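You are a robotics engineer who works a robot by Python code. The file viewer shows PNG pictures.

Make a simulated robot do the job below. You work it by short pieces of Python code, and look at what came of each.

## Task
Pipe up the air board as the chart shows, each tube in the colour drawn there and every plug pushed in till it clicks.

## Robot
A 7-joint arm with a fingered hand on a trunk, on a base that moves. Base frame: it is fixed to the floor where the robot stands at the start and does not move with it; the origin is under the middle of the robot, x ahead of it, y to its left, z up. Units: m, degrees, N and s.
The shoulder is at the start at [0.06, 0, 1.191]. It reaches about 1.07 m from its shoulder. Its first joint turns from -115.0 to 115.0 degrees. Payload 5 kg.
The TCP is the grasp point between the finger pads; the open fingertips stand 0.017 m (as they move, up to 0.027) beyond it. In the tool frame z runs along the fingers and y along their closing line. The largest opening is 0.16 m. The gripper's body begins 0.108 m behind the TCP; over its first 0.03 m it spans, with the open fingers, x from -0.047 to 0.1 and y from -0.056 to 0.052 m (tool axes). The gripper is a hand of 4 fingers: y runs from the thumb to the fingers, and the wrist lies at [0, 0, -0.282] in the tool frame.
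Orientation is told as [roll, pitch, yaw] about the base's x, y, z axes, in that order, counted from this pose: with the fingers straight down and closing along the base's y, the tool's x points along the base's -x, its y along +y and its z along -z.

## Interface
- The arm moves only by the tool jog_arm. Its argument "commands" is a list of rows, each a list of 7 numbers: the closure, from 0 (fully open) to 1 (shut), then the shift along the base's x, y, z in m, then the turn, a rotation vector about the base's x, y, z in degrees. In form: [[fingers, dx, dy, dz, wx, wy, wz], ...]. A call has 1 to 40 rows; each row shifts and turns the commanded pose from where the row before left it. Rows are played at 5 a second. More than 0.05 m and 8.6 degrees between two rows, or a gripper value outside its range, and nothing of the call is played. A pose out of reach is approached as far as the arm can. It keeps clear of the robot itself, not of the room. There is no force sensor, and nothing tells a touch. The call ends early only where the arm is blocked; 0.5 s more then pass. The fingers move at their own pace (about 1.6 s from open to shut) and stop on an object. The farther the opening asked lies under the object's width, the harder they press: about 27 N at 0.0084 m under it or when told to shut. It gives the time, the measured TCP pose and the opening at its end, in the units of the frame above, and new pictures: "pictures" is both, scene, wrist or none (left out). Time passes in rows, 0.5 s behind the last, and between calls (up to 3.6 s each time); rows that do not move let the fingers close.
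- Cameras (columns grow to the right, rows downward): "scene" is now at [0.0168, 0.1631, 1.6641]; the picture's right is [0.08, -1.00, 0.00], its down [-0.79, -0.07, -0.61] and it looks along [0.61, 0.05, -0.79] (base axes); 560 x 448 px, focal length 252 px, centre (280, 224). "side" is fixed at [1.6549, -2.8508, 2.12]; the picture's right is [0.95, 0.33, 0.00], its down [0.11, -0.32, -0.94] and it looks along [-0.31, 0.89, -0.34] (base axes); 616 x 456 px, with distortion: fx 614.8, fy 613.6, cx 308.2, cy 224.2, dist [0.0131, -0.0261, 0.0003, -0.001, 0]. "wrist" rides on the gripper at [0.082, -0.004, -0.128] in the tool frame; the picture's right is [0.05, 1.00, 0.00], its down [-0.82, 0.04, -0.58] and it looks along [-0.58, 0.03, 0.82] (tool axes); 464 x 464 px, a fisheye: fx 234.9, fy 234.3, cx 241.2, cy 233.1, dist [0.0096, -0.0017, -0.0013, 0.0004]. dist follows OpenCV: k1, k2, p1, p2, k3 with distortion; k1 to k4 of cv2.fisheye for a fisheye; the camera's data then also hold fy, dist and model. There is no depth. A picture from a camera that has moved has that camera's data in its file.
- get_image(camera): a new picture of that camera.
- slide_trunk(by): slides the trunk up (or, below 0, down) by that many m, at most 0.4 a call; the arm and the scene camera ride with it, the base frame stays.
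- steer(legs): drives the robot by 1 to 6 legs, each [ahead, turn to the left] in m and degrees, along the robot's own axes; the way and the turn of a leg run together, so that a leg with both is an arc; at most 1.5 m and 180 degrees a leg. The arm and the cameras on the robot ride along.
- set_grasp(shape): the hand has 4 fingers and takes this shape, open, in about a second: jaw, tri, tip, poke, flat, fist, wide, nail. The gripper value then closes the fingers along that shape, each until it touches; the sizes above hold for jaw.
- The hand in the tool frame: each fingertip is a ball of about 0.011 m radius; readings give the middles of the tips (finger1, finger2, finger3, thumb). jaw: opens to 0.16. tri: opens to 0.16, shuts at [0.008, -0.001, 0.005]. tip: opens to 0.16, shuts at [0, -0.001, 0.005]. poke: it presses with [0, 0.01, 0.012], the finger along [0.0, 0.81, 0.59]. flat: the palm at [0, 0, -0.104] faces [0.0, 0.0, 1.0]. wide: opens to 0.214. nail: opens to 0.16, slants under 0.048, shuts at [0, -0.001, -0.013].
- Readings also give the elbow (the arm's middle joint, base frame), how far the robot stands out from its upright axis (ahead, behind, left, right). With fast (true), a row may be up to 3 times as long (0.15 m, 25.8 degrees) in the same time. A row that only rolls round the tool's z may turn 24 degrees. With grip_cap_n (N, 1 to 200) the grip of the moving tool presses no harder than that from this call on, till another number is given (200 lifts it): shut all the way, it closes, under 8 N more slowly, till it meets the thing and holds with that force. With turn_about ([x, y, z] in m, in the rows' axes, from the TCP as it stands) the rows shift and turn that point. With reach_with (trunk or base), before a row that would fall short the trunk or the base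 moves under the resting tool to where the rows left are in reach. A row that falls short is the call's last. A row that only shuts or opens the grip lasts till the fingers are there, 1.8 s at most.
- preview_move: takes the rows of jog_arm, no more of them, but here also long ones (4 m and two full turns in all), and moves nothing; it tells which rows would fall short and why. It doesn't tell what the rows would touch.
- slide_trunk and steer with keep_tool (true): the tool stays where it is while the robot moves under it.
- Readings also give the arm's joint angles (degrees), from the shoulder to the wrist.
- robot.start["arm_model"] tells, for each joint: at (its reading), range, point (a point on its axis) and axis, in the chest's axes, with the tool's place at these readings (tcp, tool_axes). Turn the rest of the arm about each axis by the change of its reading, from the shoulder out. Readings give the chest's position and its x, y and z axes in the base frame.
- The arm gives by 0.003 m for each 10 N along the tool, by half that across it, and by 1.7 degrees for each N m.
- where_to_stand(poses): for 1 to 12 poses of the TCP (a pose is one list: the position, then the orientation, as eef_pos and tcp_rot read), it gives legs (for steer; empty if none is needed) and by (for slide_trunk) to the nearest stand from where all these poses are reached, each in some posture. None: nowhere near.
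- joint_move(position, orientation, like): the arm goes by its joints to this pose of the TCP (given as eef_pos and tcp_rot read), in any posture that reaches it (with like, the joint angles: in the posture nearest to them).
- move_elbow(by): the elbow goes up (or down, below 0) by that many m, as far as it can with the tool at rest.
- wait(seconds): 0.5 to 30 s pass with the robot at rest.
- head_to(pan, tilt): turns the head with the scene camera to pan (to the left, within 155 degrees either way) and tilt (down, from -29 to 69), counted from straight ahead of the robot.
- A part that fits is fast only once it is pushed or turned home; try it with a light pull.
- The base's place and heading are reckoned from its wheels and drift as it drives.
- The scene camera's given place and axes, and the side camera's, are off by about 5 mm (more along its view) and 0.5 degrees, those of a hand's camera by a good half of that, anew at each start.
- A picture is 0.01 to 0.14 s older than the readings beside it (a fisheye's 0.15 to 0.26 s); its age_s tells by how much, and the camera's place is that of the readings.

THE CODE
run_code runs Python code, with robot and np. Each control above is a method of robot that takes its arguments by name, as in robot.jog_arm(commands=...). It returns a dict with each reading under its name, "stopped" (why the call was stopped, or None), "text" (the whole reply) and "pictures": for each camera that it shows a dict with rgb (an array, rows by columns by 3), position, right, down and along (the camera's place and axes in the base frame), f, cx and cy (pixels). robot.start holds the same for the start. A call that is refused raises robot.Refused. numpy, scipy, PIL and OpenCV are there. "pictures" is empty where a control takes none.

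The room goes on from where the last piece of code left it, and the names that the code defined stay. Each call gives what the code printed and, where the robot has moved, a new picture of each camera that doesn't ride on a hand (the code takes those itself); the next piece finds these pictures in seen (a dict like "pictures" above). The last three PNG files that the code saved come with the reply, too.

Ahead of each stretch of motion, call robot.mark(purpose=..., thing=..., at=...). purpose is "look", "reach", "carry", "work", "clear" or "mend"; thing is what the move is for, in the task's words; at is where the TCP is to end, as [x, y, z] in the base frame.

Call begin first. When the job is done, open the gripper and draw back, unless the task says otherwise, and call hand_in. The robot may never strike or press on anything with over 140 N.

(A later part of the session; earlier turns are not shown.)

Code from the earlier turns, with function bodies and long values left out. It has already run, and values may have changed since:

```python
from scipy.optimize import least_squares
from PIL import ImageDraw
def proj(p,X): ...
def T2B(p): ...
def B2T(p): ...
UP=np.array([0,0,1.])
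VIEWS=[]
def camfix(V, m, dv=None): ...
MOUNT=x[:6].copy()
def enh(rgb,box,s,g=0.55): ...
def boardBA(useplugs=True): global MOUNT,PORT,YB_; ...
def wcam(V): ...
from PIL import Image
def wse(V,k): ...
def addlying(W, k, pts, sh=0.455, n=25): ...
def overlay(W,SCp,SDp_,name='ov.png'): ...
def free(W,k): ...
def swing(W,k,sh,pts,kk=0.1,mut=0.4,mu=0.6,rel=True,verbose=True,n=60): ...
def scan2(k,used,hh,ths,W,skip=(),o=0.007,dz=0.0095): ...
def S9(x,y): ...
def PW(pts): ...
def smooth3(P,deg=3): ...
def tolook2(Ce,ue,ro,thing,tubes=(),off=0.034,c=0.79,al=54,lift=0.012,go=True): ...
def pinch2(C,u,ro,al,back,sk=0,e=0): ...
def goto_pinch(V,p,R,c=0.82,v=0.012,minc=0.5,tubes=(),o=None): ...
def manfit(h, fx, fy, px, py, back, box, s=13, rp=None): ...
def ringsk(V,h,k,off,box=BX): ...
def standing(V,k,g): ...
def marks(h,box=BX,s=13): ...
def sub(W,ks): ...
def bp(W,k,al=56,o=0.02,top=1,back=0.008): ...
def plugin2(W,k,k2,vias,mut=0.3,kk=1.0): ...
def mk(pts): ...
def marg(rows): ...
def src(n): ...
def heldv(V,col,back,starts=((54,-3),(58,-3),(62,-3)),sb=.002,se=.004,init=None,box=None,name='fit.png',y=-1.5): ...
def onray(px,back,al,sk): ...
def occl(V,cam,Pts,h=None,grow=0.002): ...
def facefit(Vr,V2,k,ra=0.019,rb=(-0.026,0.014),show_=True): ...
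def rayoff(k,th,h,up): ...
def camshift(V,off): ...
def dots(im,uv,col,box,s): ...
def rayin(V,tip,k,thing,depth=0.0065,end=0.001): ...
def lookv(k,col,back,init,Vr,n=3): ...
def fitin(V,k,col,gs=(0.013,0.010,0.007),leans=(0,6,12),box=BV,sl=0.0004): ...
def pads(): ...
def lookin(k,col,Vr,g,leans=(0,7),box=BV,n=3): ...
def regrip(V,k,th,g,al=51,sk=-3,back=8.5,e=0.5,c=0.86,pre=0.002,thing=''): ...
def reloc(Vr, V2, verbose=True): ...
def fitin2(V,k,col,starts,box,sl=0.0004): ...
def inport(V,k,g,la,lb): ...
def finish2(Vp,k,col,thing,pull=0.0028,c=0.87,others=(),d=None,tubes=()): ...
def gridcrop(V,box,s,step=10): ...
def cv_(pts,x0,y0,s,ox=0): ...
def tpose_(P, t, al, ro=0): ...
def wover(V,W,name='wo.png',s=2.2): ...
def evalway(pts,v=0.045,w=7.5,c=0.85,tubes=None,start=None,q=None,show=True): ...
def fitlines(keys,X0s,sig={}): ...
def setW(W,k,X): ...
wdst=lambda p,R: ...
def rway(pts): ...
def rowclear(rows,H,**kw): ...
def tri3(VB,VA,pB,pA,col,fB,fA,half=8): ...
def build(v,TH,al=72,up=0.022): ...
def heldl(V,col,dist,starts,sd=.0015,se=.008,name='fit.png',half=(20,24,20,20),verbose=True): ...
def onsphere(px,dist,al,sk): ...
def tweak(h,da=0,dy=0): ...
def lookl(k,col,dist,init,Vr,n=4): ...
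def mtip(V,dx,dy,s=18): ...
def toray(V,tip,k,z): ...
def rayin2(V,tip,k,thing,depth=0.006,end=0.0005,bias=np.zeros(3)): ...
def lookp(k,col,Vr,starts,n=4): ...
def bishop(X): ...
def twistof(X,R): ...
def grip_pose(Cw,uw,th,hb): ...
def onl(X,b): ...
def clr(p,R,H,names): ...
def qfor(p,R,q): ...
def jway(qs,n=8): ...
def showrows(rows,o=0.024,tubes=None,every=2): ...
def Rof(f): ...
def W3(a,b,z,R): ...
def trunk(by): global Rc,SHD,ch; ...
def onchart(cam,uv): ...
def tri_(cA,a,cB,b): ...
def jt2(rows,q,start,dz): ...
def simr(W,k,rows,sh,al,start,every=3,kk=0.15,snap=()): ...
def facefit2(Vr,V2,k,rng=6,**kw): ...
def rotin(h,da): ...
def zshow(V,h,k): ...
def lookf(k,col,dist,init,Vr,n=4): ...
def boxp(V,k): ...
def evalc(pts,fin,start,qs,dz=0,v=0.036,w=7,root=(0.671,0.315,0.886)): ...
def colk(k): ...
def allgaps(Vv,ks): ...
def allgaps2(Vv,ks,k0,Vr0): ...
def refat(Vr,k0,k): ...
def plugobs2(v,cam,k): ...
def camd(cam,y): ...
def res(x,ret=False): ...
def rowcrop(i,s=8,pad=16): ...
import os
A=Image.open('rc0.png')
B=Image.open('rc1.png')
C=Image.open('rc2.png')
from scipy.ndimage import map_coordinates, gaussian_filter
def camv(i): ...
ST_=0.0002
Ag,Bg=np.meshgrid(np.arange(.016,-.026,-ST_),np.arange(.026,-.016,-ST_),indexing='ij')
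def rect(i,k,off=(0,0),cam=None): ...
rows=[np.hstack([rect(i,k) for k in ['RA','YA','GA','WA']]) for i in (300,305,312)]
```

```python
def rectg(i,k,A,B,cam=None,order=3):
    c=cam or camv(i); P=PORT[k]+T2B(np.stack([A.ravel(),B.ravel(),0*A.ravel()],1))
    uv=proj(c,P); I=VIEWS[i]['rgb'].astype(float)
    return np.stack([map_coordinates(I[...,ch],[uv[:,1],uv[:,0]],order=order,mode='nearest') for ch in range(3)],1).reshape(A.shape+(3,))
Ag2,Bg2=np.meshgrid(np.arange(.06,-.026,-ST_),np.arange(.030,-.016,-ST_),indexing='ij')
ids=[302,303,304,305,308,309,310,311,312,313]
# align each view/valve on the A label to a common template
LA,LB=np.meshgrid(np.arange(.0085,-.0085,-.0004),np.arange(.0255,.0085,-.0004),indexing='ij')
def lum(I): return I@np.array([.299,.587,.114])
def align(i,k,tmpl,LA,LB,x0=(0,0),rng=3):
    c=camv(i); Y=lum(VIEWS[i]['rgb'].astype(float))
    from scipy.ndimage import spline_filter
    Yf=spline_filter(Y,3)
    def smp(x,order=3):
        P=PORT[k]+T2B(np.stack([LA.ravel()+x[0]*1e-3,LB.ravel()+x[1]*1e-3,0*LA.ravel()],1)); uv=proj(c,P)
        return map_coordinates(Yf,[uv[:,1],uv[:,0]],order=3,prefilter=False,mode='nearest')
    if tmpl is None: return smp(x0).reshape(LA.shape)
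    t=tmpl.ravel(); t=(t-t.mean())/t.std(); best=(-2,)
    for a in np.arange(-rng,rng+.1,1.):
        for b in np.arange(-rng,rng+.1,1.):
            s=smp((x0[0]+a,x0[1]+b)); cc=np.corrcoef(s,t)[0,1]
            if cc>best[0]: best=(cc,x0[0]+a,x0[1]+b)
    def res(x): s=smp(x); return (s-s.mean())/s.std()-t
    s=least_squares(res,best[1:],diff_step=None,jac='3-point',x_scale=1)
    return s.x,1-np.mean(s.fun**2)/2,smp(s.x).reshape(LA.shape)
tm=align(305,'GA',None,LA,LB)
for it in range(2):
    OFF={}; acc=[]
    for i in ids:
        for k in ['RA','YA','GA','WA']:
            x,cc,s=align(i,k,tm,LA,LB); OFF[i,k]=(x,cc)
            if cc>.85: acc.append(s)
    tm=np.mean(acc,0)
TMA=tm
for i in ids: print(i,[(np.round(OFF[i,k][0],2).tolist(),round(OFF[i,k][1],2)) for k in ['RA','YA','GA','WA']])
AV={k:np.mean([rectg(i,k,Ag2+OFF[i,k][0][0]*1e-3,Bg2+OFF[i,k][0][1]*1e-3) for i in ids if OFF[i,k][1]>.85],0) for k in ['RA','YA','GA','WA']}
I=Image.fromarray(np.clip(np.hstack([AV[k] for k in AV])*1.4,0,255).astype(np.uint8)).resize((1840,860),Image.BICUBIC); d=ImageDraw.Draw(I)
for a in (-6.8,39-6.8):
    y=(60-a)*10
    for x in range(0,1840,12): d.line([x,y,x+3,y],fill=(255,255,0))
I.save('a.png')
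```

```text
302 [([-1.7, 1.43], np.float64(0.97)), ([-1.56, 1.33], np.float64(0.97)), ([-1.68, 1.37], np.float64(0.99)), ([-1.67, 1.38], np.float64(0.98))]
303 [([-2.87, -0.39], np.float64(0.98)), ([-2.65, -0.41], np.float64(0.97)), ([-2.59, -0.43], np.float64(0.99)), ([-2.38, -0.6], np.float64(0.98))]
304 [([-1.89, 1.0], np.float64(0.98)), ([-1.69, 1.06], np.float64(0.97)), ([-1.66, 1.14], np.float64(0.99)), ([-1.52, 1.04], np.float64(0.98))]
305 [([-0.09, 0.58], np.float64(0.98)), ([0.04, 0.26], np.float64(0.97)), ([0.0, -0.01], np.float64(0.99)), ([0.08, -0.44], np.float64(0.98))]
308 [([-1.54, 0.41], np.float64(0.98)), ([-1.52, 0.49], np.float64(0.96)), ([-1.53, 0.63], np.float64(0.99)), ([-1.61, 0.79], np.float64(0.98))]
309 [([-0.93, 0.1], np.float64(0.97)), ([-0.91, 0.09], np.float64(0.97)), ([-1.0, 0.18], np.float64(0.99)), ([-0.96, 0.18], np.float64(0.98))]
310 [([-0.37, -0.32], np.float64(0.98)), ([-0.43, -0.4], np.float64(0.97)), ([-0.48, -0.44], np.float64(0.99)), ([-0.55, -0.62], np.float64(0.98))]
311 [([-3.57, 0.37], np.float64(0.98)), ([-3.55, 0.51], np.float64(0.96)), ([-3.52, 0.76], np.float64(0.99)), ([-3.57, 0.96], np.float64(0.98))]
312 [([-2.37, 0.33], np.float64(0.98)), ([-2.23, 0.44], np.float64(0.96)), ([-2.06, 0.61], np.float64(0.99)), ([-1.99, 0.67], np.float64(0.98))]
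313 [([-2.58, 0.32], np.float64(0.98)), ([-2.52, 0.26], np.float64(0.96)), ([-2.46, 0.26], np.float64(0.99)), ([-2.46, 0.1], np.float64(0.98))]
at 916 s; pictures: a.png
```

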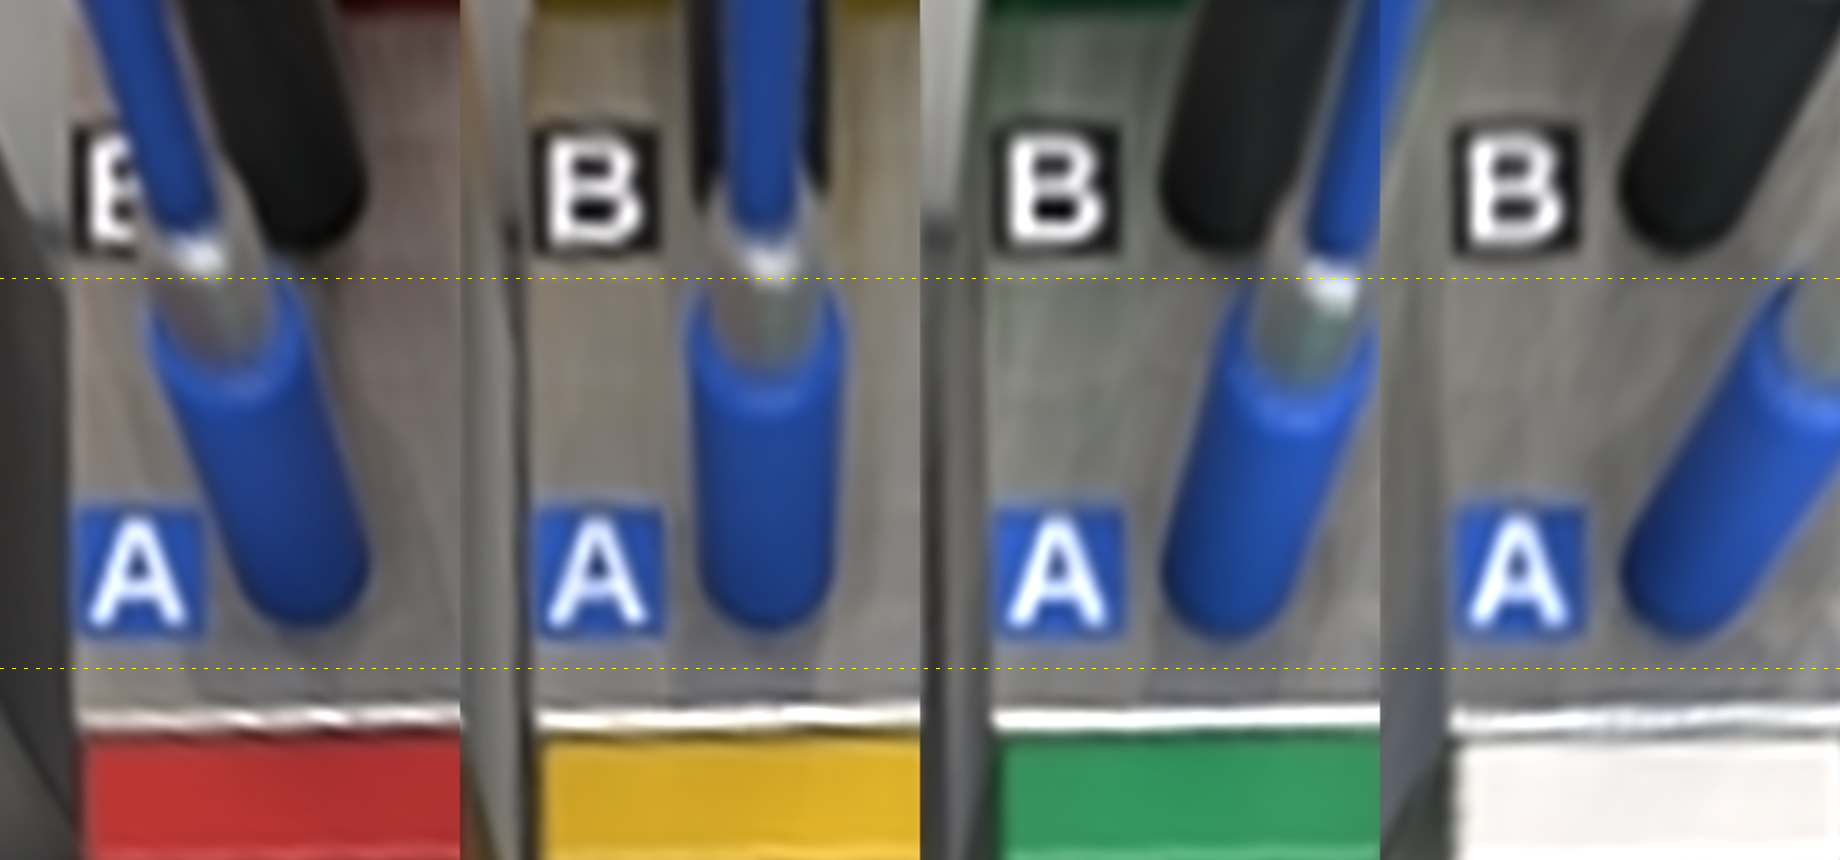

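```python
def listviews(k,i0=0,dmax=.27,elmax=62):
    out=[]
    for i in range(i0,len(VIEWS)):
        c=camv(i); P=PORT[k]; d=P-c['position']; dist=np.linalg.norm(d)
        if d@c['along']<=0.3*dist or dist>dmax: continue
        uv=proj(c,P)
        if not(15<uv[0]<449 and 15<uv[1]<449): continue
        el=np.degrees(np.arcsin(-d[2]/dist)); dT=B2T(d); az=np.degrees(np.arctan2(dT[1],dT[0]))
        if el<elmax: out.append((i,dist*1e3,el,az))
    return out
def sheet(k,ids,half=.024,st=.0003,n=8,gain=1.4,cen=(0,0)):
    A,B=np.meshgrid(np.arange(half,-half,-st)+cen[0],np.arange(half,-half,-st)+cen[1],indexing='ij'); ims=[]
    for i in ids:
        I=Image.fromarray(np.clip(rectg(i,k,A,B)*gain,0,255).astype(np.uint8)); ImageDraw.Draw(I).text((2,2),'%s %d'%(k,i),fill=(255,255,0)); ims.append(np.array(I))
    while len(ims)%n: ims.append(ims[0]*0)
    return Image.fromarray(np.vstack([np.hstack(ims[j:j+n]) for j in range(0,len(ims),n)]))
L=listviews('YB',128,.3); print([(i,int(d),int(e),int(a)) for i,d,e,a in L])
sheet('YB',[l[0] for l in L][:88],n=11).save('a.png')
```

```text
[(135, 275, 61, 52), (151, 238, 58, 32), (159, 196, 59, -8), (160, 188, 58, -7), (161, 191, 58, -7), (162, 250, 54, -2), (171, 221, 58, 58), (172, 207, 58, 58), (173, 203, 57, 58), (174, 195, 55, 57), (175, 195, 56, 58), (176, 251, 54, 44), (184, 213, 61, 20), (186, 207, 59, 22), (187, 200, 57, 21), (188, 194, 56, 22), (189, 194, 57, 22), (190, 254, 56, 18), (198, 230, 55, 42), (199, 219, 54, 42), (200, 213, 52, 42), (201, 207, 51, 41), (202, 209, 51, 42), (203, 265, 50, 32), (244, 290, 37, -38), (245, 278, 38, -37), (246, 274, 37, -38), (247, 267, 34, -38), (254, 289, 38, -37), (255, 286, 36, -37), (256, 278, 34, -37), (257, 273, 32, -36), (258, 272, 32, -37), (259, 274, 33, -37), (298, 285, 43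, 0), (299, 278, 42, 0), (300, 278, 42, 0), (301, 278, 42, 0), (302, 244, 41, 0), (303, 243, 40, 0), (304, 239, 40, 0), (305, 240, 41, 0), (308, 245, 40, 1), (309, 244, 40, 1), (310, 242, 40, 1), (311, 240, 38, 1), (312, 239, 38, 1), (313, 240, 39, 1), (329, 285, 34, 32), (330, 289, 34, 38), (331, 287, 35, 38), (332, 287, 35, 38), (333, 276, 35, 32), (334, 274, 34, 32), (335, 270, 33, 32), (336, 270, 33, 32), (337, 270, 33, 32), (338, 271, 34, 32), (365, 273, 39, 127)]
at 916 s; pictures: a.png
```

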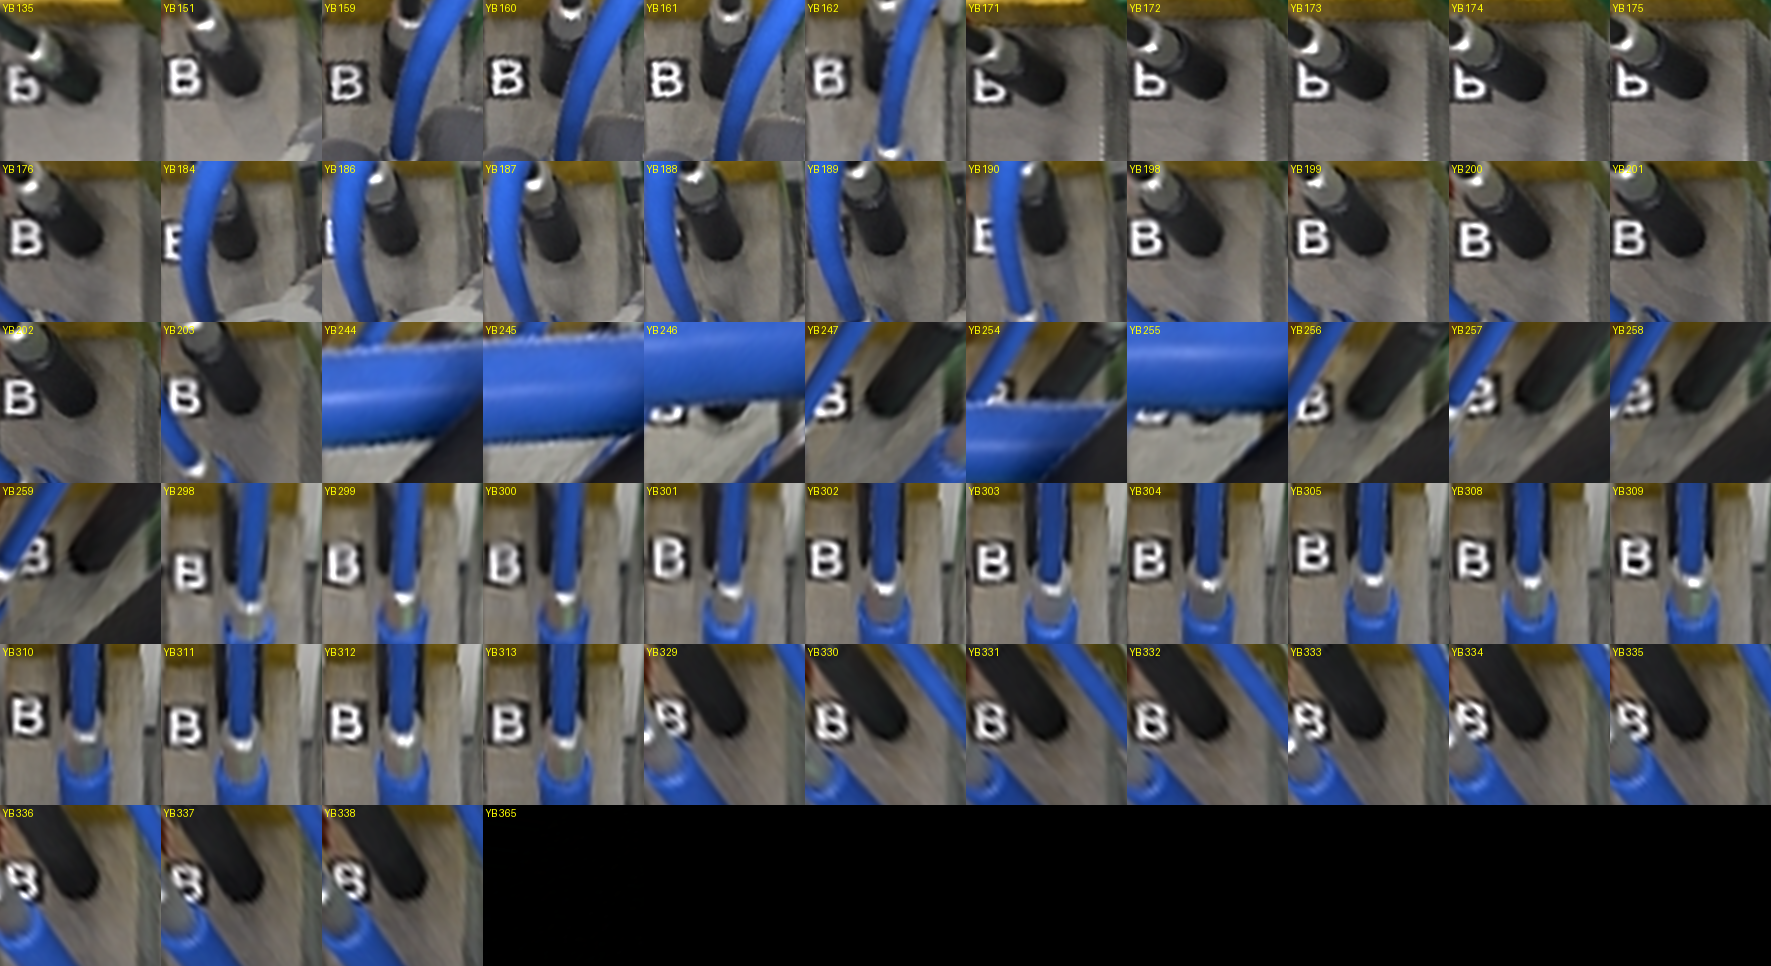

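```python
from scipy.ndimage import spline_filter
_CV={}
def camv(i):
    if i not in _CV: _CV[i]=camfix(VIEWS[i],MOUNT)
    return _CV[i]
_YF={}
def yf(i,ch='Y'):
    if (i,ch) not in _YF:
        I=VIEWS[i]['rgb'].astype(float); _YF[i,ch]=spline_filter(lum(I) if ch=='Y' else I[...,'RGB'.index(ch)],3)
    return _YF[i,ch]
def smpY(i,k,A,B,ch='Y',z=0):
    uv=proj(camv(i),PORT[k]+T2B(np.stack([np.ravel(A),np.ravel(B),z+0*np.ravel(A)],1)))
    return map_coordinates(yf(i,ch),[uv[:,1],uv[:,0]],order=3,prefilter=False,mode='nearest').reshape(np.shape(A))
TA_,TB_=np.meshgrid(np.arange(.0076,-.00761,-.0004),np.arange(.0076,-.00761,-.0004),indexing='ij')
def lalign(i,k,t,cen,rng=4,mask=None):
    m=np.ones(t.shape,bool) if mask is None else mask
    t=t[m]; t=(t-t.mean())/t.std(); best=(-2,)
    f=lambda x:smpY(i,k,TA_[m]+x[0]*1e-3,TB_[m]+x[1]*1e-3)
    for a in np.arange(-rng,rng+.1,1.):
        for b in np.arange(-rng,rng+.1,1.):
            cc=np.corrcoef(f((cen[0]+a,cen[1]+b)),t)[0,1]
            if cc>best[0]: best=(cc,cen[0]+a,cen[1]+b)
    def res(x): s=f(x); return (s-s.mean())/s.std()-t
    s=least_squares(res,best[1:],jac='3-point',diff_step=None,loss='soft_l1',f_scale=.5)
    return s.x,1-np.mean(s.fun**2)/2
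# templates
TPL={}
def mkt(items,cen):
    t=smpY(items[0][0],items[0][1],TA_+cen[0]*1e-3,TB_+cen[1]*1e-3)
    for it in range(2):
        acc=[]
        for i,k in items:
            x,cc=lalign(i,k,t,cen)
            if cc>.9: s=smpY(i,k,TA_+x[0]*1e-3,TB_+x[1]*1e-3); acc.append((s-s.mean())/s.std())
        t=np.mean(acc,0)
    return t
TPL['A']=mkt([(305,'GA')]+[(i,k) for i in ids for k in ('YA','GA','WA')],(2.8,16))
TPL['B']=mkt([(305,'GB')]+[(i,k) for i in ids for k in ('YB','GB','WB')],(2.8+2.0,16.2))
Image.fromarray(np.clip(np.hstack([TPL['A'],TPL['B']])*50+110,0,255).astype(np.uint8)).resize((78*12,39*12),Image.BICUBIC).save('a.png')
```

```text
at 916 s; pictures: a.png
```

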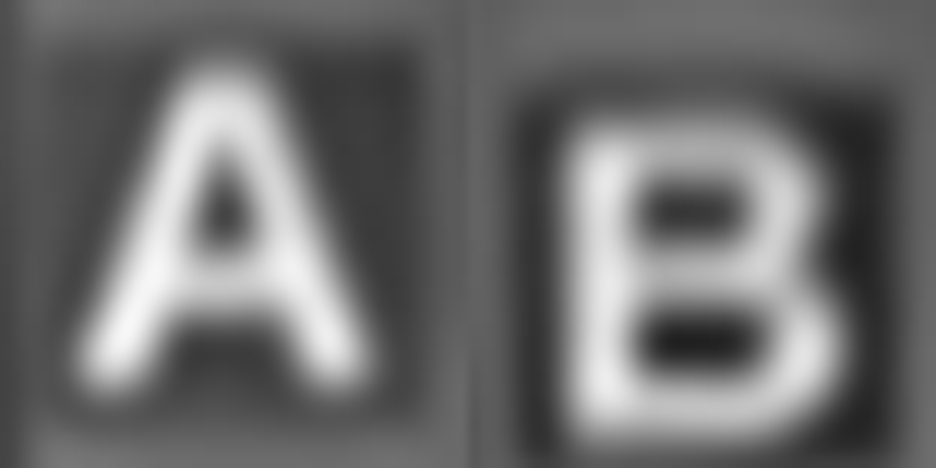

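```python
TPL['B']=mkt([(305,'GB')]+[(i,k) for i in ids for k in ('YB','GB','WB')],(3.3,16.2))
def rimfit(i,k,c0,r,inside_dark=True,span=70,rng=2.5,full=False,ch='Y'):
    c=camv(i); d=B2T(PORT[k]-c['position']); az=np.arctan2(d[1],d[0]); el=np.arctan2(-d[2],np.hypot(d[0],d[1]))
    an=np.linspace(0,2*np.pi,36,endpoint=False) if full else az+np.pi+np.radians(np.linspace(-span,span,29))
    D=np.c_[np.cos(an),np.sin(an)]; x=np.array(c0,float); rr=r
    for rg in (rng,1.5,1.2):
        ts=np.arange(-rg-.6,rg+.61,.2); P=x[None,None]+(rr+ts)[None,:,None]*D[:,None]
        pr=smpY(i,k,P[...,0]*1e-3,P[...,1]*1e-3,ch); g=pr[:,4:]-pr[:,:-4]; tc=ts[2:-2]; j=g.argmax(1); ok=(j>0)&(j<len(tc)-1); j=np.clip(j,1,len(tc)-2); I=np.arange(len(an))
        A,B,C=g[I,j-1],g[I,j],g[I,j+1]; off=tc[j]+.2*np.clip(.5*(A-C)/np.minimum(A-2*B+C,-1e-6),-1,1); ok&=B>max(4,.35*np.median(B))
        if ok.sum()<len(an)*.6: return None
        m=x+(rr+off)[:,None]*D
        if full:
            s=least_squares(lambda y:np.linalg.norm(m[ok]-y[:2],axis=1)-y[2],np.r_[x,rr],loss='cauchy',f_scale=.25); x=s.x[:2]; rr=s.x[2]
        else:
            s=least_squares(lambda y:np.linalg.norm(m[ok]-y,axis=1)-r,x,loss='cauchy',f_scale=.25); x=s.x
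    return x,rr,float(np.sqrt(np.mean(s.fun**2))),az,el
# empty-hole calibration on valves
first={'RB':35,'RA':54,'YB':121,'GB':147,'YA':158,'WB':172,'GA':185,'WA':199}
HO={}
for k in first:
    out=[]
    for i,dist,el,az in listviews(k,20,.26,90):
        if i>=first[k]: break
        x,cc=lalign(i,k,TPL[k[1]],(0,16.3),rng=5)
        if cc<.88: continue
        r=rimfit(i,k,x-[0,16.3],3.0,full=True,rng=2)
        if r is None or r[2]>.25 or not 2.4<r[1]<3.6: continue
        out.append(np.r_[r[0]-x,r[1]])
    HO[k]=np.array(out); print(k,len(out),np.round(np.median(out,0),2) if out else None,np.round(np.std(out,0),2) if out else None)
```

```text
RB 3 [  0.04 -16.73   3.49] [0.01 0.06 0.01]
RA 0 None None
YB 14 [  0.02 -16.81   3.45] [0.09 0.11 0.11]
GB 9 [ -0.02 -16.78   3.22] [0.11 0.12 0.15]
YA 4 [  0.3  -16.67   3.16] [0.06 0.12 0.08]
WB 4 [ -0.05 -16.97   3.23] [0.08 0.09 0.16]
GA 9 [  0.28 -16.63   3.35] [0.18 0.11 0.06]
WA 5 [  0.24 -16.54   3.38] [0.08 0.09 0.17]
at 916 s; pictures: none, as the robot has not moved
```

```python
LH={'A':np.array([.28,-16.62]),'B':np.array([0.,-16.8])}
def gapv(i,k,lab=None,lh=None,cen=None,rng=5,ccmin=.85,r=6.8):
    lab=lab or k[-1]; lh=LH[lab] if lh is None else lh
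    x,cc=lalign(i,k,TPL[lab],-lh if cen is None else cen,rng=rng)
    if cc<ccmin: return None
    h=x+lh; rf=rimfit(i,k,h,r,ch='Y')
    if rf is None: return None
    c,_,rms,az,el=rf; d=c-h; u=np.array([np.cos(az),np.sin(az)])
    return dict(i=i,gap=d@u*np.tan(el),side=d@[-u[1],u[0]],rms=rms,cc=cc,el=np.degrees(el),az=np.degrees(az))
GV={}
for k in ['RB','YB','GB','WB','RA','YA','GA','WA']:
    GV[k]=[g for g in (gapv(i,k) for i,dist,el,az in listviews(k,max(first[k]+2,130),.3,58)) if g and g['rms']<.25 and abs(g['side'])<.7]
    print(k,len(GV[k]),'median %.2f'%np.median([g['gap'] for g in GV[k]]),' '.join('%d:%.1f'%(g['i'],g['gap']) for g in GV[k]))
```

```text
RB 12 median 0.35 151:0.5 184:0.3 185:0.4 186:0.3 187:0.7 188:0.3 189:0.4 190:0.1 203:0.5 247:0.4 257:0.3 259:0.3
YB 7 median 1.20 176:1.2 198:1.0 199:1.4 200:1.3 201:1.2 202:0.9 203:1.2
GB 5 median 0.25 162:0.4 302:0.3 303:0.0 304:-0.1 311:0.3
WB 10 median 0.19 186:-0.1 187:0.5 188:0.5 189:0.6 190:0.4 302:0.2 305:0.2 308:0.1 309:0.1 310:0.1
RA 29 median 0.98 187:1.3 188:0.9 189:1.0 190:0.6 203:1.0 244:1.0 245:0.8 246:0.7 247:0.8 255:0.6 256:0.6 259:0.6 297:1.1 298:1.5 300:1.1 302:1.1 303:1.1 304:1.2 305:1.0 306:1.0 307:1.0 308:0.9 309:0.9 310:0.9 311:1.0 312:1.0 313:1.0 314:0.8 382:0.6
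YA 22 median 0.59 201:1.0 202:0.7 203:1.2 247:0.4 297:0.5 302:0.5 303:0.6 304:0.7 305:0.5 306:0.9 307:0.9 308:0.6 309:0.6 310:0.4 311:0.7 312:0.7 313:0.6 314:0.9 330:0.2 331:0.3 332:0.3 382:0.4
GA 23 median -0.19 244:0.3 299:0.0 300:0.0 301:-0.2 302:-0.3 303:-0.3 304:-0.2 305:-0.2 308:-0.2 309:-0.3 310:-0.3 311:-0.3 312:-0.3 313:-0.2 314:0.2 329:-0.3 330:-0.1 335:-0.1 338:-0.4 339:-0.1 340:-0.1 378:-0.2 387:-0.1
WA 16 median -0.16 302:-0.1 303:-0.3 304:-0.1 305:-0.2 308:-0.1 311:-0.2 312:-0.3 313:-0.2 329:-0.0 333:-0.2 335:-0.2 336:-0.1 337:-0.2 338:-0.2 356:0.1 357:-0.2
at 916 s; pictures: none, as the robot has not moved
```

```python
for k in ['P','regP','stA','stB','viA','viB','doA','doB','grA','grB']:
    L=listviews(k,0,.3,90); print(k,len(L),[l[0] for l in L])
ims=[]
for k in ['P','regP','stA','stB','viA','viB','doA','doB','grA','grB']:
    L=[l for l in listviews(k,0,.26,62)][-11:]
    ims.append(np.array(sheet(k,[l[0] for l in L],half=.027,st=.00035,n=11)))
Image.fromarray(np.vstack(ims[:5])).save('a.png'); Image.fromarray(np.vstack(ims[5:])).save('b.png')
```

```text
P 128 [28, 29, 30, 31, 32, 33, 34, 35, 36, 37, 38, 39, 40, 41, 42, 43, 44, 53, 54, 55, 56, 57, 58, 68, 69, 70, 71, 72, 73, 74, 75, 76, 77, 78, 79, 80, 81, 82, 83, 84, 85, 86, 87, 88, 89, 90, 91, 92, 93, 104, 105, 106, 107, 108, 109, 120, 121, 122, 123, 124, 125, 126, 127, 128, 129, 130, 131, 132, 133, 134, 146, 147, 148, 149, 150, 151, 157, 158, 159, 160, 161, 162, 171, 172, 173, 174, 175, 184, 185, 186, 187, 188, 189, 190, 198, 199, 200, 201, 202, 227, 228, 229, 230, 231, 244, 245, 246, 247, 254, 255, 256, 257, 258, 259, 298, 299, 300, 301, 302, 303, 304, 305, 308, 309, 310, 311, 312, 313]
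regP 91 [28, 30, 31, 32, 33, 34, 35, 36, 37, 38, 39, 40, 41, 42, 43, 44, 53, 54, 55, 56, 57, 58, 68, 69, 70, 71, 72, 73, 74, 75, 76, 77, 78, 79, 80, 81, 82, 83, 84, 85, 86, 87, 88, 89, 90, 91, 92, 93, 104, 105, 106, 107, 108, 109, 121, 122, 123, 124, 125, 126, 127, 128, 129, 130, 131, 132, 133, 134, 157, 158, 159, 160, 161, 188, 189, 227, 228, 229, 230, 231, 244, 245, 246, 247, 254, 255, 256, 257, 258, 259, 260]
stA 78 [38, 39, 40, 41, 42, 43, 44, 53, 54, 55, 56, 57, 58, 68, 69, 70, 71, 72, 73, 74, 75, 76, 77, 78, 79, 80, 81, 82, 83, 84, 85, 86, 87, 88, 89, 90, 91, 92, 93, 104, 109, 227, 228, 229, 230, 231, 232, 244, 245, 246, 247, 254, 255, 256, 257, 258, 259, 260, 265, 266, 267, 268, 269, 270, 271, 272, 282, 283, 284, 285, 286, 287, 288, 289, 290, 291, 292, 293]
stB 178 [28, 29, 30, 31, 32, 33, 34, 35, 36, 37, 38, 39, 40, 41, 42, 43, 44, 45, 46, 53, 54, 55, 56, 57, 58, 68, 69, 70, 71, 72, 73, 74, 75, 76, 77, 78, 79, 80, 81, 82, 83, 84, 85, 86, 87, 88, 89, 90, 91, 92, 93, 104, 105, 106, 107, 108, 109, 120, 121, 122, 123, 124, 125, 126, 127, 128, 129, 130, 131, 132, 133, 134, 146, 147, 148, 149, 150, 151, 157, 158, 159, 160, 161, 162, 171, 176, 184, 185, 186, 187, 188, 189, 190, 198, 199, 203, 222, 227, 228, 229, 230, 231, 232, 240, 244, 245, 246, 247, 248, 249, 254, 255, 256, 257, 258, 259, 260, 265, 266, 267, 268, 269, 270, 277, 282, 283, 284, 285, 286, 287, 288, 289, 290, 291, 292, 293, 297, 298, 299, 300, 301, 302, 303, 304, 305, 306, 307, 308, 309, 310, 311, 312, 313, 314, 369, 370, 371, 372, 373, 374, 375, 376, 377, 378, 379, 380, 381, 382, 383, 384, 387, 388, 389, 390, 391, 392, 393, 394]
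viA 71 [68, 69, 70, 71, 75, 76, 77, 82, 83, 84, 85, 86, 87, 88, 89, 90, 91, 92, 93, 222, 227, 228, 229, 230, 231, 232, 244, 245, 246, 247, 248, 254, 255, 256, 257, 258, 259, 260, 265, 266, 267, 268, 269, 270, 271, 272, 282, 283, 284, 285, 286, 287, 288, 289, 290, 291, 292, 293, 299, 300, 301, 369, 370, 371, 372, 373, 374, 375, 376, 383, 384]
viB 145 [29, 45, 46, 68, 69, 70, 71, 72, 73, 74, 75, 76, 77, 78, 79, 80, 81, 82, 83, 84, 85, 86, 87, 88, 89, 90, 91, 92, 93, 104, 105, 106, 107, 108, 109, 148, 150, 157, 158, 159, 160, 161, 162, 184, 185, 186, 187, 188, 189, 190, 222, 223, 224, 227, 228, 229, 230, 231, 232, 237, 240, 241, 244, 245, 246, 247, 248, 249, 250, 251, 254, 255, 256, 257, 258, 259, 260, 265, 266, 267, 268, 269, 270, 277, 282, 283, 284, 285, 286, 287, 288, 289, 290, 291, 292, 293, 297, 298, 299, 300, 301, 302, 303, 304, 305, 306, 307, 308, 309, 310, 311, 312, 313, 314, 353, 354, 355, 356, 357, 358, 359, 369, 370, 371, 372, 373, 374, 375, 376, 377, 378, 379, 380, 381, 382, 383, 384, 387, 388, 389, 390, 391, 392, 393, 394]
doA 180 [24, 25, 26, 27, 28, 29, 30, 31, 32, 33, 34, 35, 36, 37, 38, 39, 40, 41, 42, 43, 44, 45, 46, 53, 54, 55, 56, 57, 58, 93, 94, 104, 105, 106, 107, 108, 109, 120, 121, 122, 123, 124, 125, 126, 127, 128, 129, 130, 131, 132, 133, 134, 135, 146, 147, 148, 149, 150, 151, 157, 158, 159, 160, 161, 162, 171, 172, 173, 174, 175, 176, 184, 185, 186, 187, 188, 189, 190, 198, 199, 200, 201, 202, 203, 244, 245, 246, 247, 248, 254, 255, 256, 257, 258, 259, 277, 282, 283, 284, 285, 286, 287, 288, 289, 290, 291, 292, 297, 298, 299, 300, 301, 302, 303, 304, 305, 306, 307, 308, 309, 310, 311, 312, 313, 314, 322, 323, 324, 325, 326, 327, 328, 329, 330, 331, 332, 333, 334, 335, 336, 337, 338, 339, 340, 353, 354, 355, 356, 357, 358, 359, 360, 361, 362, 363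, 364, 369, 370, 371, 372, 373, 374, 375, 376, 377, 378, 379, 380, 381, 382, 383, 384, 387, 388, 389, 390, 391, 392, 393, 394]
doB 128 [24, 25, 26, 27, 28, 29, 30, 45, 46, 54, 55, 56, 57, 58, 94, 95, 110, 111, 120, 121, 130, 131, 132, 133, 134, 135, 146, 147, 148, 149, 150, 151, 157, 158, 159, 160, 161, 162, 171, 172, 173, 174, 175, 176, 184, 185, 186, 187, 188, 189, 190, 198, 199, 200, 201, 202, 203, 207, 208, 209, 221, 276, 277, 297, 298, 299, 300, 301, 302, 303, 304, 305, 306, 307, 308, 309, 310, 311, 312, 313, 314, 322, 323, 324, 325, 326, 327, 328, 329, 330, 331, 332, 333, 334, 335, 336, 337, 338, 339, 340, 353, 354, 355, 356, 357, 358, 359, 360, 361, 362, 363, 364, 375, 376, 377, 378, 379, 380, 381, 382, 387, 388, 389, 390, 391, 392, 393, 394]
grA 156 [28, 29, 30, 31, 32, 33, 34, 35, 36, 37, 38, 39, 41, 42, 43, 44, 45, 46, 53, 54, 55, 56, 57, 58, 120, 121, 122, 123, 124, 125, 126, 127, 128, 129, 151, 157, 162, 171, 172, 173, 176, 184, 185, 190, 198, 199, 200, 201, 202, 203, 222, 237, 240, 244, 245, 246, 247, 248, 249, 254, 255, 256, 257, 258, 259, 260, 277, 280, 281, 282, 283, 284, 285, 286, 287, 288, 289, 290, 291, 292, 297, 298, 299, 300, 301, 302, 303, 304, 305, 306, 307, 308, 309, 310, 311, 312, 313, 314, 322, 323, 324, 325, 326, 327, 328, 329, 330, 331, 332, 333, 334, 335, 336, 337, 338, 339, 340, 350, 351, 352, 353, 354, 355, 356, 357, 358, 359, 360, 361, 362, 363, 364, 369, 370, 371, 372, 373, 374, 375, 376, 377, 378, 379, 380, 381, 382, 383, 384, 387, 388, 389, 390, 391, 392, 393, 394]
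grB 99 [23, 45, 46, 47, 48, 110, 111, 135, 151, 162, 176, 185, 190, 203, 219, 220, 222, 237, 240, 249, 277, 278, 279, 280, 281, 297, 298, 299, 300, 301, 302, 303, 304, 305, 306, 307, 308, 309, 310, 311, 312, 313, 314, 322, 323, 324, 325, 326, 327, 328, 329, 330, 331, 332, 333, 334, 335, 336, 337, 338, 339, 340, 350, 351, 352, 353, 354, 355, 356, 357, 358, 359, 360, 361, 362, 363, 364, 369, 370, 371, 372, 373, 374, 375, 376, 377, 378, 379, 380, 381, 382, 387, 388, 389, 390, 391, 392, 393, 394]
at 916 s; pictures: a.png, b.png
```

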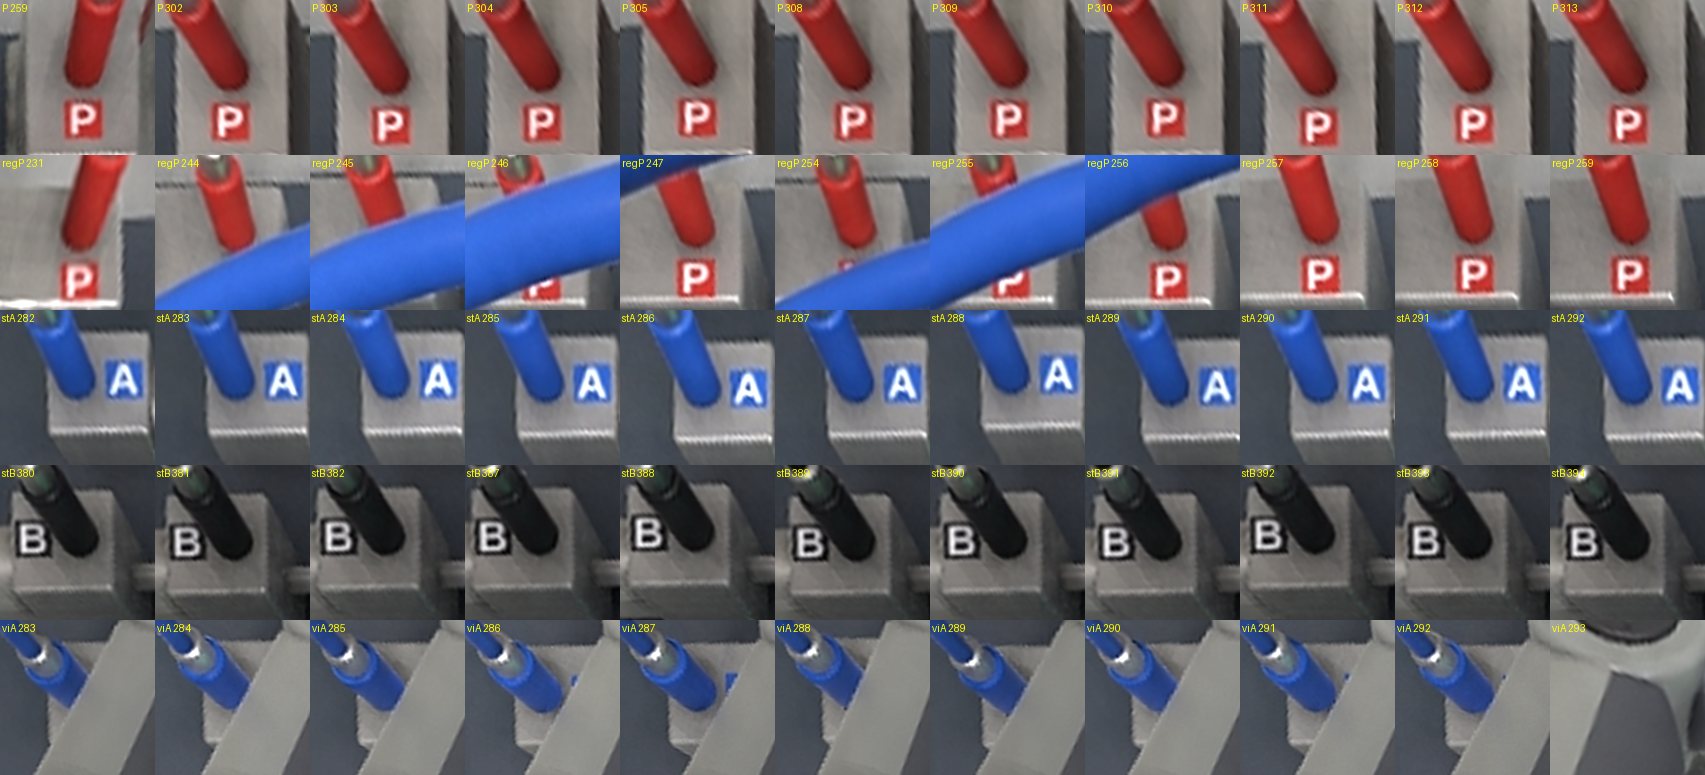

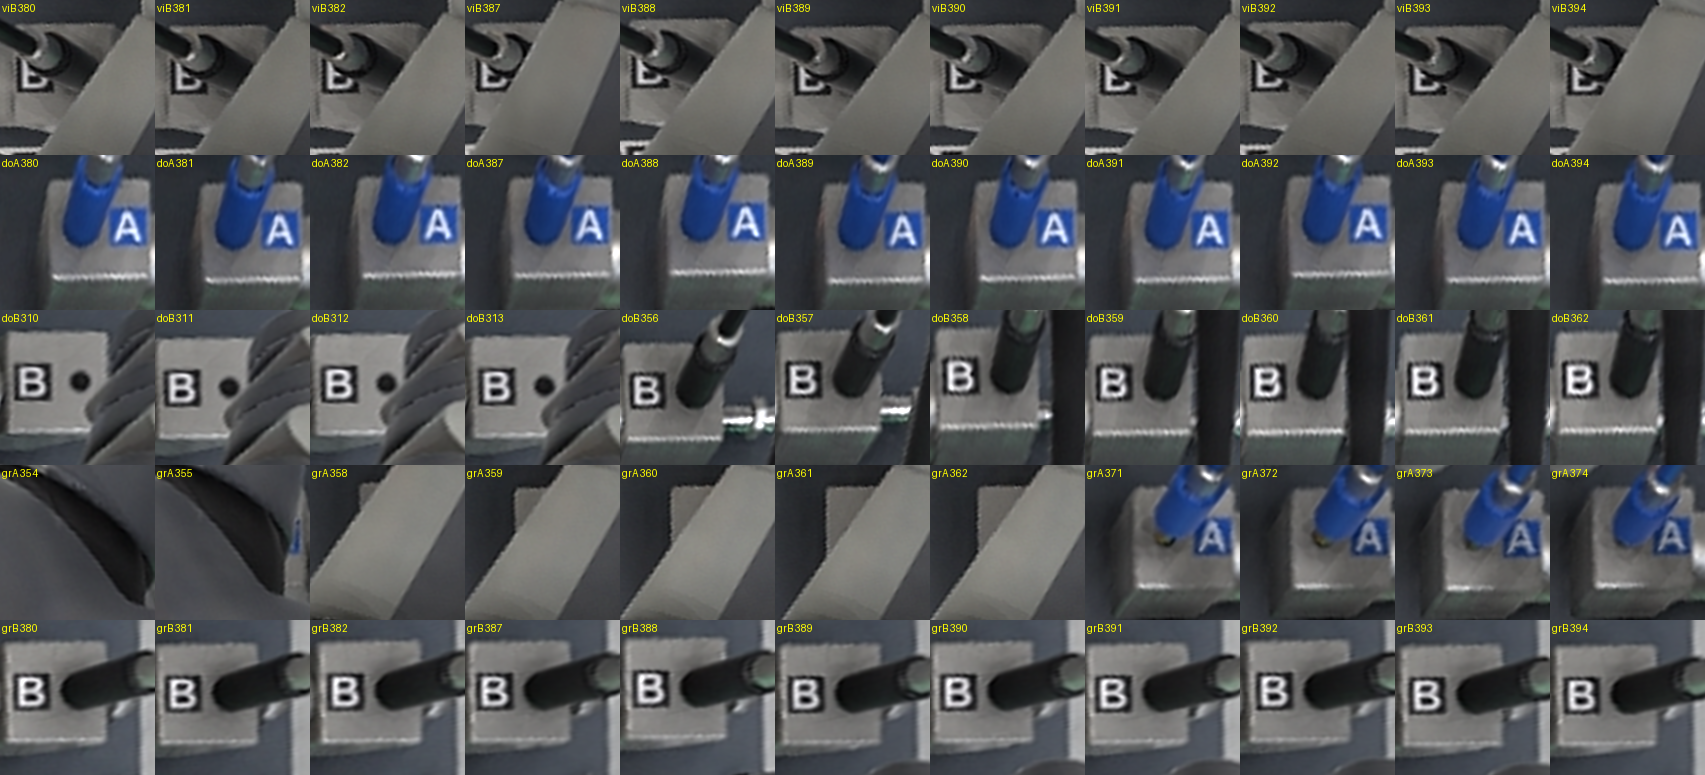

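```python
TPL['P']=mkt([(305,'P')]+[(i,'P') for i in ids]+[(i,'regP') for i in (247,257,258,259)],(-14.2,-1))
CEN={k:(np.array([-16.7,0.]) if k.endswith('P') else np.array([0,-16.7]) if k.endswith('A') else np.array([0,16.7])) for k in ['P','regP','stA','stB','viA','viB','doA','doB','grA','grB']}
ins={'P':105,'regP':70,'stA':225,'stB':225,'viA':262,'viB':262,'doA':298,'doB':320,'grA':368,'grB':350}
for k in CEN:
    out=[]
    for i,dist,el,az in listviews(k,20,.26,90):
        if i>=ins[k]: break
        x,cc=lalign(i,k,TPL[k[-1]],CEN[k],rng=4)
        if cc<.88: continue
        r=rimfit(i,k,x-CEN[k],3.2,full=True,rng=2)
        if r is None or r[2]>.25 or not 2.4<r[1]<3.7: continue
        out.append(np.r_[r[0]-x,r[1]])
        if len(out)>=25: break
    HO[k]=np.array(out); print(k,len(out),np.round(np.median(out,0),2) if out else None,np.round(np.std(out,0),2) if out else None)
```

```text
P 25 [17.4   1.23  3.39] [0.09 0.12 0.07]
regP 14 [17.26  1.25  3.27] [0.1  0.06 0.1 ]
stA 0 None None
stB 25 [ -0.01 -16.66   3.42] [0.06 0.08 0.06]
viA 5 [-0.05 16.74  3.47] [0.05 0.06 0.08]
viB 4 [  0.04 -16.69   3.5 ] [0.01 0.02 0.05]
doA 11 [-0.02 16.52  3.46] [0.1  0.13 0.08]
doB 16 [  0.02 -16.73   3.45] [0.07 0.08 0.07]
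grA 17 [-0.02 16.66  3.47] [0.11 0.17 0.05]
grB 7 [  0.05 -16.68   3.45] [0.06 0.09 0.04]
at 916 s; pictures: none, as the robot has not moved
```

```python
LHk={k:(np.array([17.35,1.24]) if k.endswith('P') else np.array([0,16.66]) if k.endswith('A') else np.array([0.02,-16.7])) for k in CEN}
for k in CEN:
    G_=[g for g in (gapv(i,k,lh=LHk[k],cen=CEN[k]) for i,dist,el,az in listviews(k,ins[k],.3,72)) if g and g['rms']<.27 and abs(g['side'])<.7]
    GV[k]=G_; print(k,len(G_),'median %.2f'%np.median([g['gap'] for g in G_]) if G_ else '',' '.join('%d:%.1f(%d)'%(g['i'],g['gap'],g['el']) for g in G_))
```

```text
P 49 median 0.21 108:0.6(66) 109:0.6(60) 120:0.6(51) 121:0.2(51) 122:0.1(50) 126:0.2(50) 127:0.5(51) 129:0.2(50) 130:-0.2(59) 131:0.3(58) 132:-0.1(58) 133:-0.2(58) 134:0.1(58) 151:0.1(46) 157:0.2(56) 158:0.2(56) 159:0.2(55) 160:0.2(53) 161:0.2(54) 162:0.2(52) 184:0.1(49) 185:0.1(51) 186:0.0(47) 187:0.1(46) 188:0.2(44) 189:0.1(45) 190:0.2(48) 227:0.2(37) 246:0.4(46) 247:0.5(44) 255:0.3(44) 256:0.2(43) 257:0.4(41) 258:0.3(41) 259:0.3(41) 298:0.2(42) 299:0.2(41) 300:0.2(41) 301:0.3(41) 302:0.2(39) 303:0.1(39) 304:0.2(38) 305:0.2(39) 308:0.2(38) 309:0.3(38) 310:0.1(38) 311:0.3(37) 312:0.2(37) 313:0.1(37)
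regP 15 median 0.14 121:0.3(37) 126:0.2(36) 129:0.1(36) 157:0.1(41) 158:0.0(41) 161:-0.0(39) 227:0.2(43) 228:0.2(40) 230:0.1(36) 247:0.2(42) 256:0.0(42) 257:0.1(40) 258:0.2(39) 259:0.1(40) 260:0.2(46)
stA 21 median -0.06 232:-0.4(62) 265:-0.3(52) 266:-0.2(49) 267:0.0(48) 268:-0.1(46) 269:-0.0(46) 270:-0.1(46) 271:0.3(49) 272:0.3(49) 282:-0.2(44) 283:-0.1(41) 284:-0.1(40) 285:-0.0(40) 286:-0.1(39) 287:0.0(39) 288:-0.1(40) 289:-0.1(41) 290:0.0(40) 291:-0.0(39) 292:-0.0(39) 293:0.2(44)
stB 34 median 0.31 282:0.0(45) 283:0.4(42) 284:0.3(41) 285:0.0(41) 286:0.3(40) 287:0.3(40) 288:0.1(42) 289:0.4(42) 290:0.2(42) 291:0.3(40) 292:0.4(41) 293:0.6(43) 371:0.5(45) 372:0.3(45) 373:0.4(44) 374:0.4(43) 375:0.4(47) 376:0.5(46) 377:0.3(46) 378:0.6(44) 379:0.2(44) 380:0.3(44) 381:0.3(44) 382:0.1(45) 383:0.4(50) 384:0.4(50) 387:0.4(46) 388:0.2(46) 389:0.4(45) 390:0.3(45) 391:0.3(45) 392:0.0(46) 393:0.2(45) 394:0.3(45)
viA 9 median -0.14 271:0.3(64) 272:0.2(64) 301:-0.2(41) 371:-0.1(44) 372:-0.1(43) 375:-0.0(39) 376:-0.3(38) 383:-0.2(48) 384:-0.2(48)
viB 0  
doA 29 median -0.28 339:-0.3(61) 340:-0.3(61) 356:-0.4(54) 357:-0.6(53) 358:-0.5(46) 359:-0.5(45) 360:-0.5(44) 361:-0.5(43) 362:-0.5(44) 363:-0.7(50) 364:-0.6(50) 375:0.0(50) 376:0.0(50) 377:-0.2(49) 378:0.0(48) 379:-0.2(48) 380:-0.2(48) 381:-0.2(48) 382:-0.6(49) 383:-0.0(50) 384:-0.1(50) 387:-0.2(50) 388:-0.2(50) 389:-0.1(50) 390:-0.2(49) 391:-0.3(49) 392:-0.4(50) 393:-0.3(50) 394:-0.1(50)
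doB 25 median 0.47 355:0.4(43) 356:0.3(55) 357:0.4(55) 358:0.6(50) 359:0.3(48) 360:0.5(47) 361:0.4(47) 362:0.3(47) 363:0.8(50) 364:0.8(50) 376:0.6(38) 377:0.5(38) 378:0.4(37) 379:0.5(37) 380:0.5(37) 381:0.4(37) 382:0.5(38) 387:0.5(38) 388:0.3(38) 389:0.3(38) 390:0.5(38) 391:0.5(37) 392:0.6(38) 393:0.5(38) 394:0.3(38)
grA 2 median 1.38 383:1.4(65) 384:1.3(65)
grB 18 median 0.42 372:0.4(43) 373:0.4(42) 374:0.3(41) 375:0.2(45) 376:0.3(45) 377:0.2(45) 379:0.4(44) 380:0.4(44) 381:0.4(43) 382:0.5(44) 387:0.5(45) 388:0.3(45) 389:0.2(45) 390:0.4(44) 391:0.4(44) 392:0.4(45) 393:0.5(45) 394:0.2(45)
at 916 s; pictures: none, as the robot has not moved
```

```python
L=[l for l in listviews('viB',282,.34,80)]
print([(i,int(d),int(e),int(a)) for i,d,e,a in L])
sheet('viB',[l[0] for l in L][-66:],half=.027,st=.00035,n=11).save('a.png')
L=[l for l in listviews('grA',383,.45,80)]
print([(i,int(d),int(e),int(a)) for i,d,e,a in L])
sheet('grA',[l[0] for l in L],half=.027,st=.0002,n=6).save('b.png')
```

```text
[(282, 187, 64, -38), (283, 180, 61, -36), (284, 174, 60, -36), (285, 173, 61, -36), (286, 167, 60, -36), (287, 165, 59, -36), (288, 174, 61, -35), (289, 176, 62, -35), (290, 177, 61, -36), (291, 171, 59, -35), (292, 172, 60, -35), (293, 245, 57, -34), (297, 250, 64, 101), (298, 231, 63, 104), (299, 223, 62, 106), (300, 223, 62, 106), (301, 223, 62, 105), (302, 206, 56, 115), (303, 204, 55, 115), (304, 200, 55, 116), (305, 204, 55, 117), (306, 253, 68, 97), (307, 253, 68, 97), (308, 203, 55, 113), (309, 204, 55, 114), (310, 202, 55, 114), (311, 197, 54, 113), (312, 197, 54, 114), (313, 199, 54, 114), (314, 250, 67, 95), (323, 334, 47, 90), (324, 332, 47, 90), (325, 326, 46, 90), (326, 324, 46, 87), (327, 324, 46, 84), (328, 331, 46, 89), (330, 308, 34, 100), (331, 308, 34, 101), (332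, 308, 34, 101), (339, 308, 47, 90), (340, 308, 47, 90), (350, 338, 49, 67), (351, 338, 49, 67), (352, 302, 45, 58), (353, 299, 45, 60), (354, 293, 43, 61), (355, 284, 44, 61), (356, 263, 41, 86), (357, 262, 41, 86), (358, 278, 38, 78), (359, 274, 37, 78), (363, 300, 47, 68), (364, 300, 47, 68), (369, 238, 62, 36), (370, 238, 62, 36), (371, 222, 61, 36), (372, 219, 60, 38), (373, 211, 60, 39), (374, 209, 60, 38), (375, 199, 61, 65), (376, 198, 60, 65), (377, 196, 59, 64), (378, 189, 58, 65), (379, 189, 58, 66), (380, 189, 58, 66), (381, 188, 58, 65), (382, 192, 59, 66), (383, 244, 65, 40), (384, 244, 65, 40), (385, 311, 41, 4), (386, 311, 41, 4), (387, 194, 59, 68), (388, 193, 59, 69), (389, 192, 58, 68), (390, 190, 59, 68), (391, 189, 59, 68), (392, 192, 59, 69), (393, 192, 59, 68), (394, 192, 59, 68), (395, 309, 41, 4)]
[(383, 244, 65, -39), (384, 244, 65, -39), (385, 330, 38, -25), (386, 330, 38, -25), (387, 176, 72, -45), (388, 174, 72, -47), (389, 172, 72, -44), (390, 171, 72, -45), (391, 171, 71, -45), (392, 173, 72, -46), (393, 173, 72, -45), (394, 173, 72, -44), (395, 329, 38, -25)]
at 916 s; pictures: a.png, b.png
```

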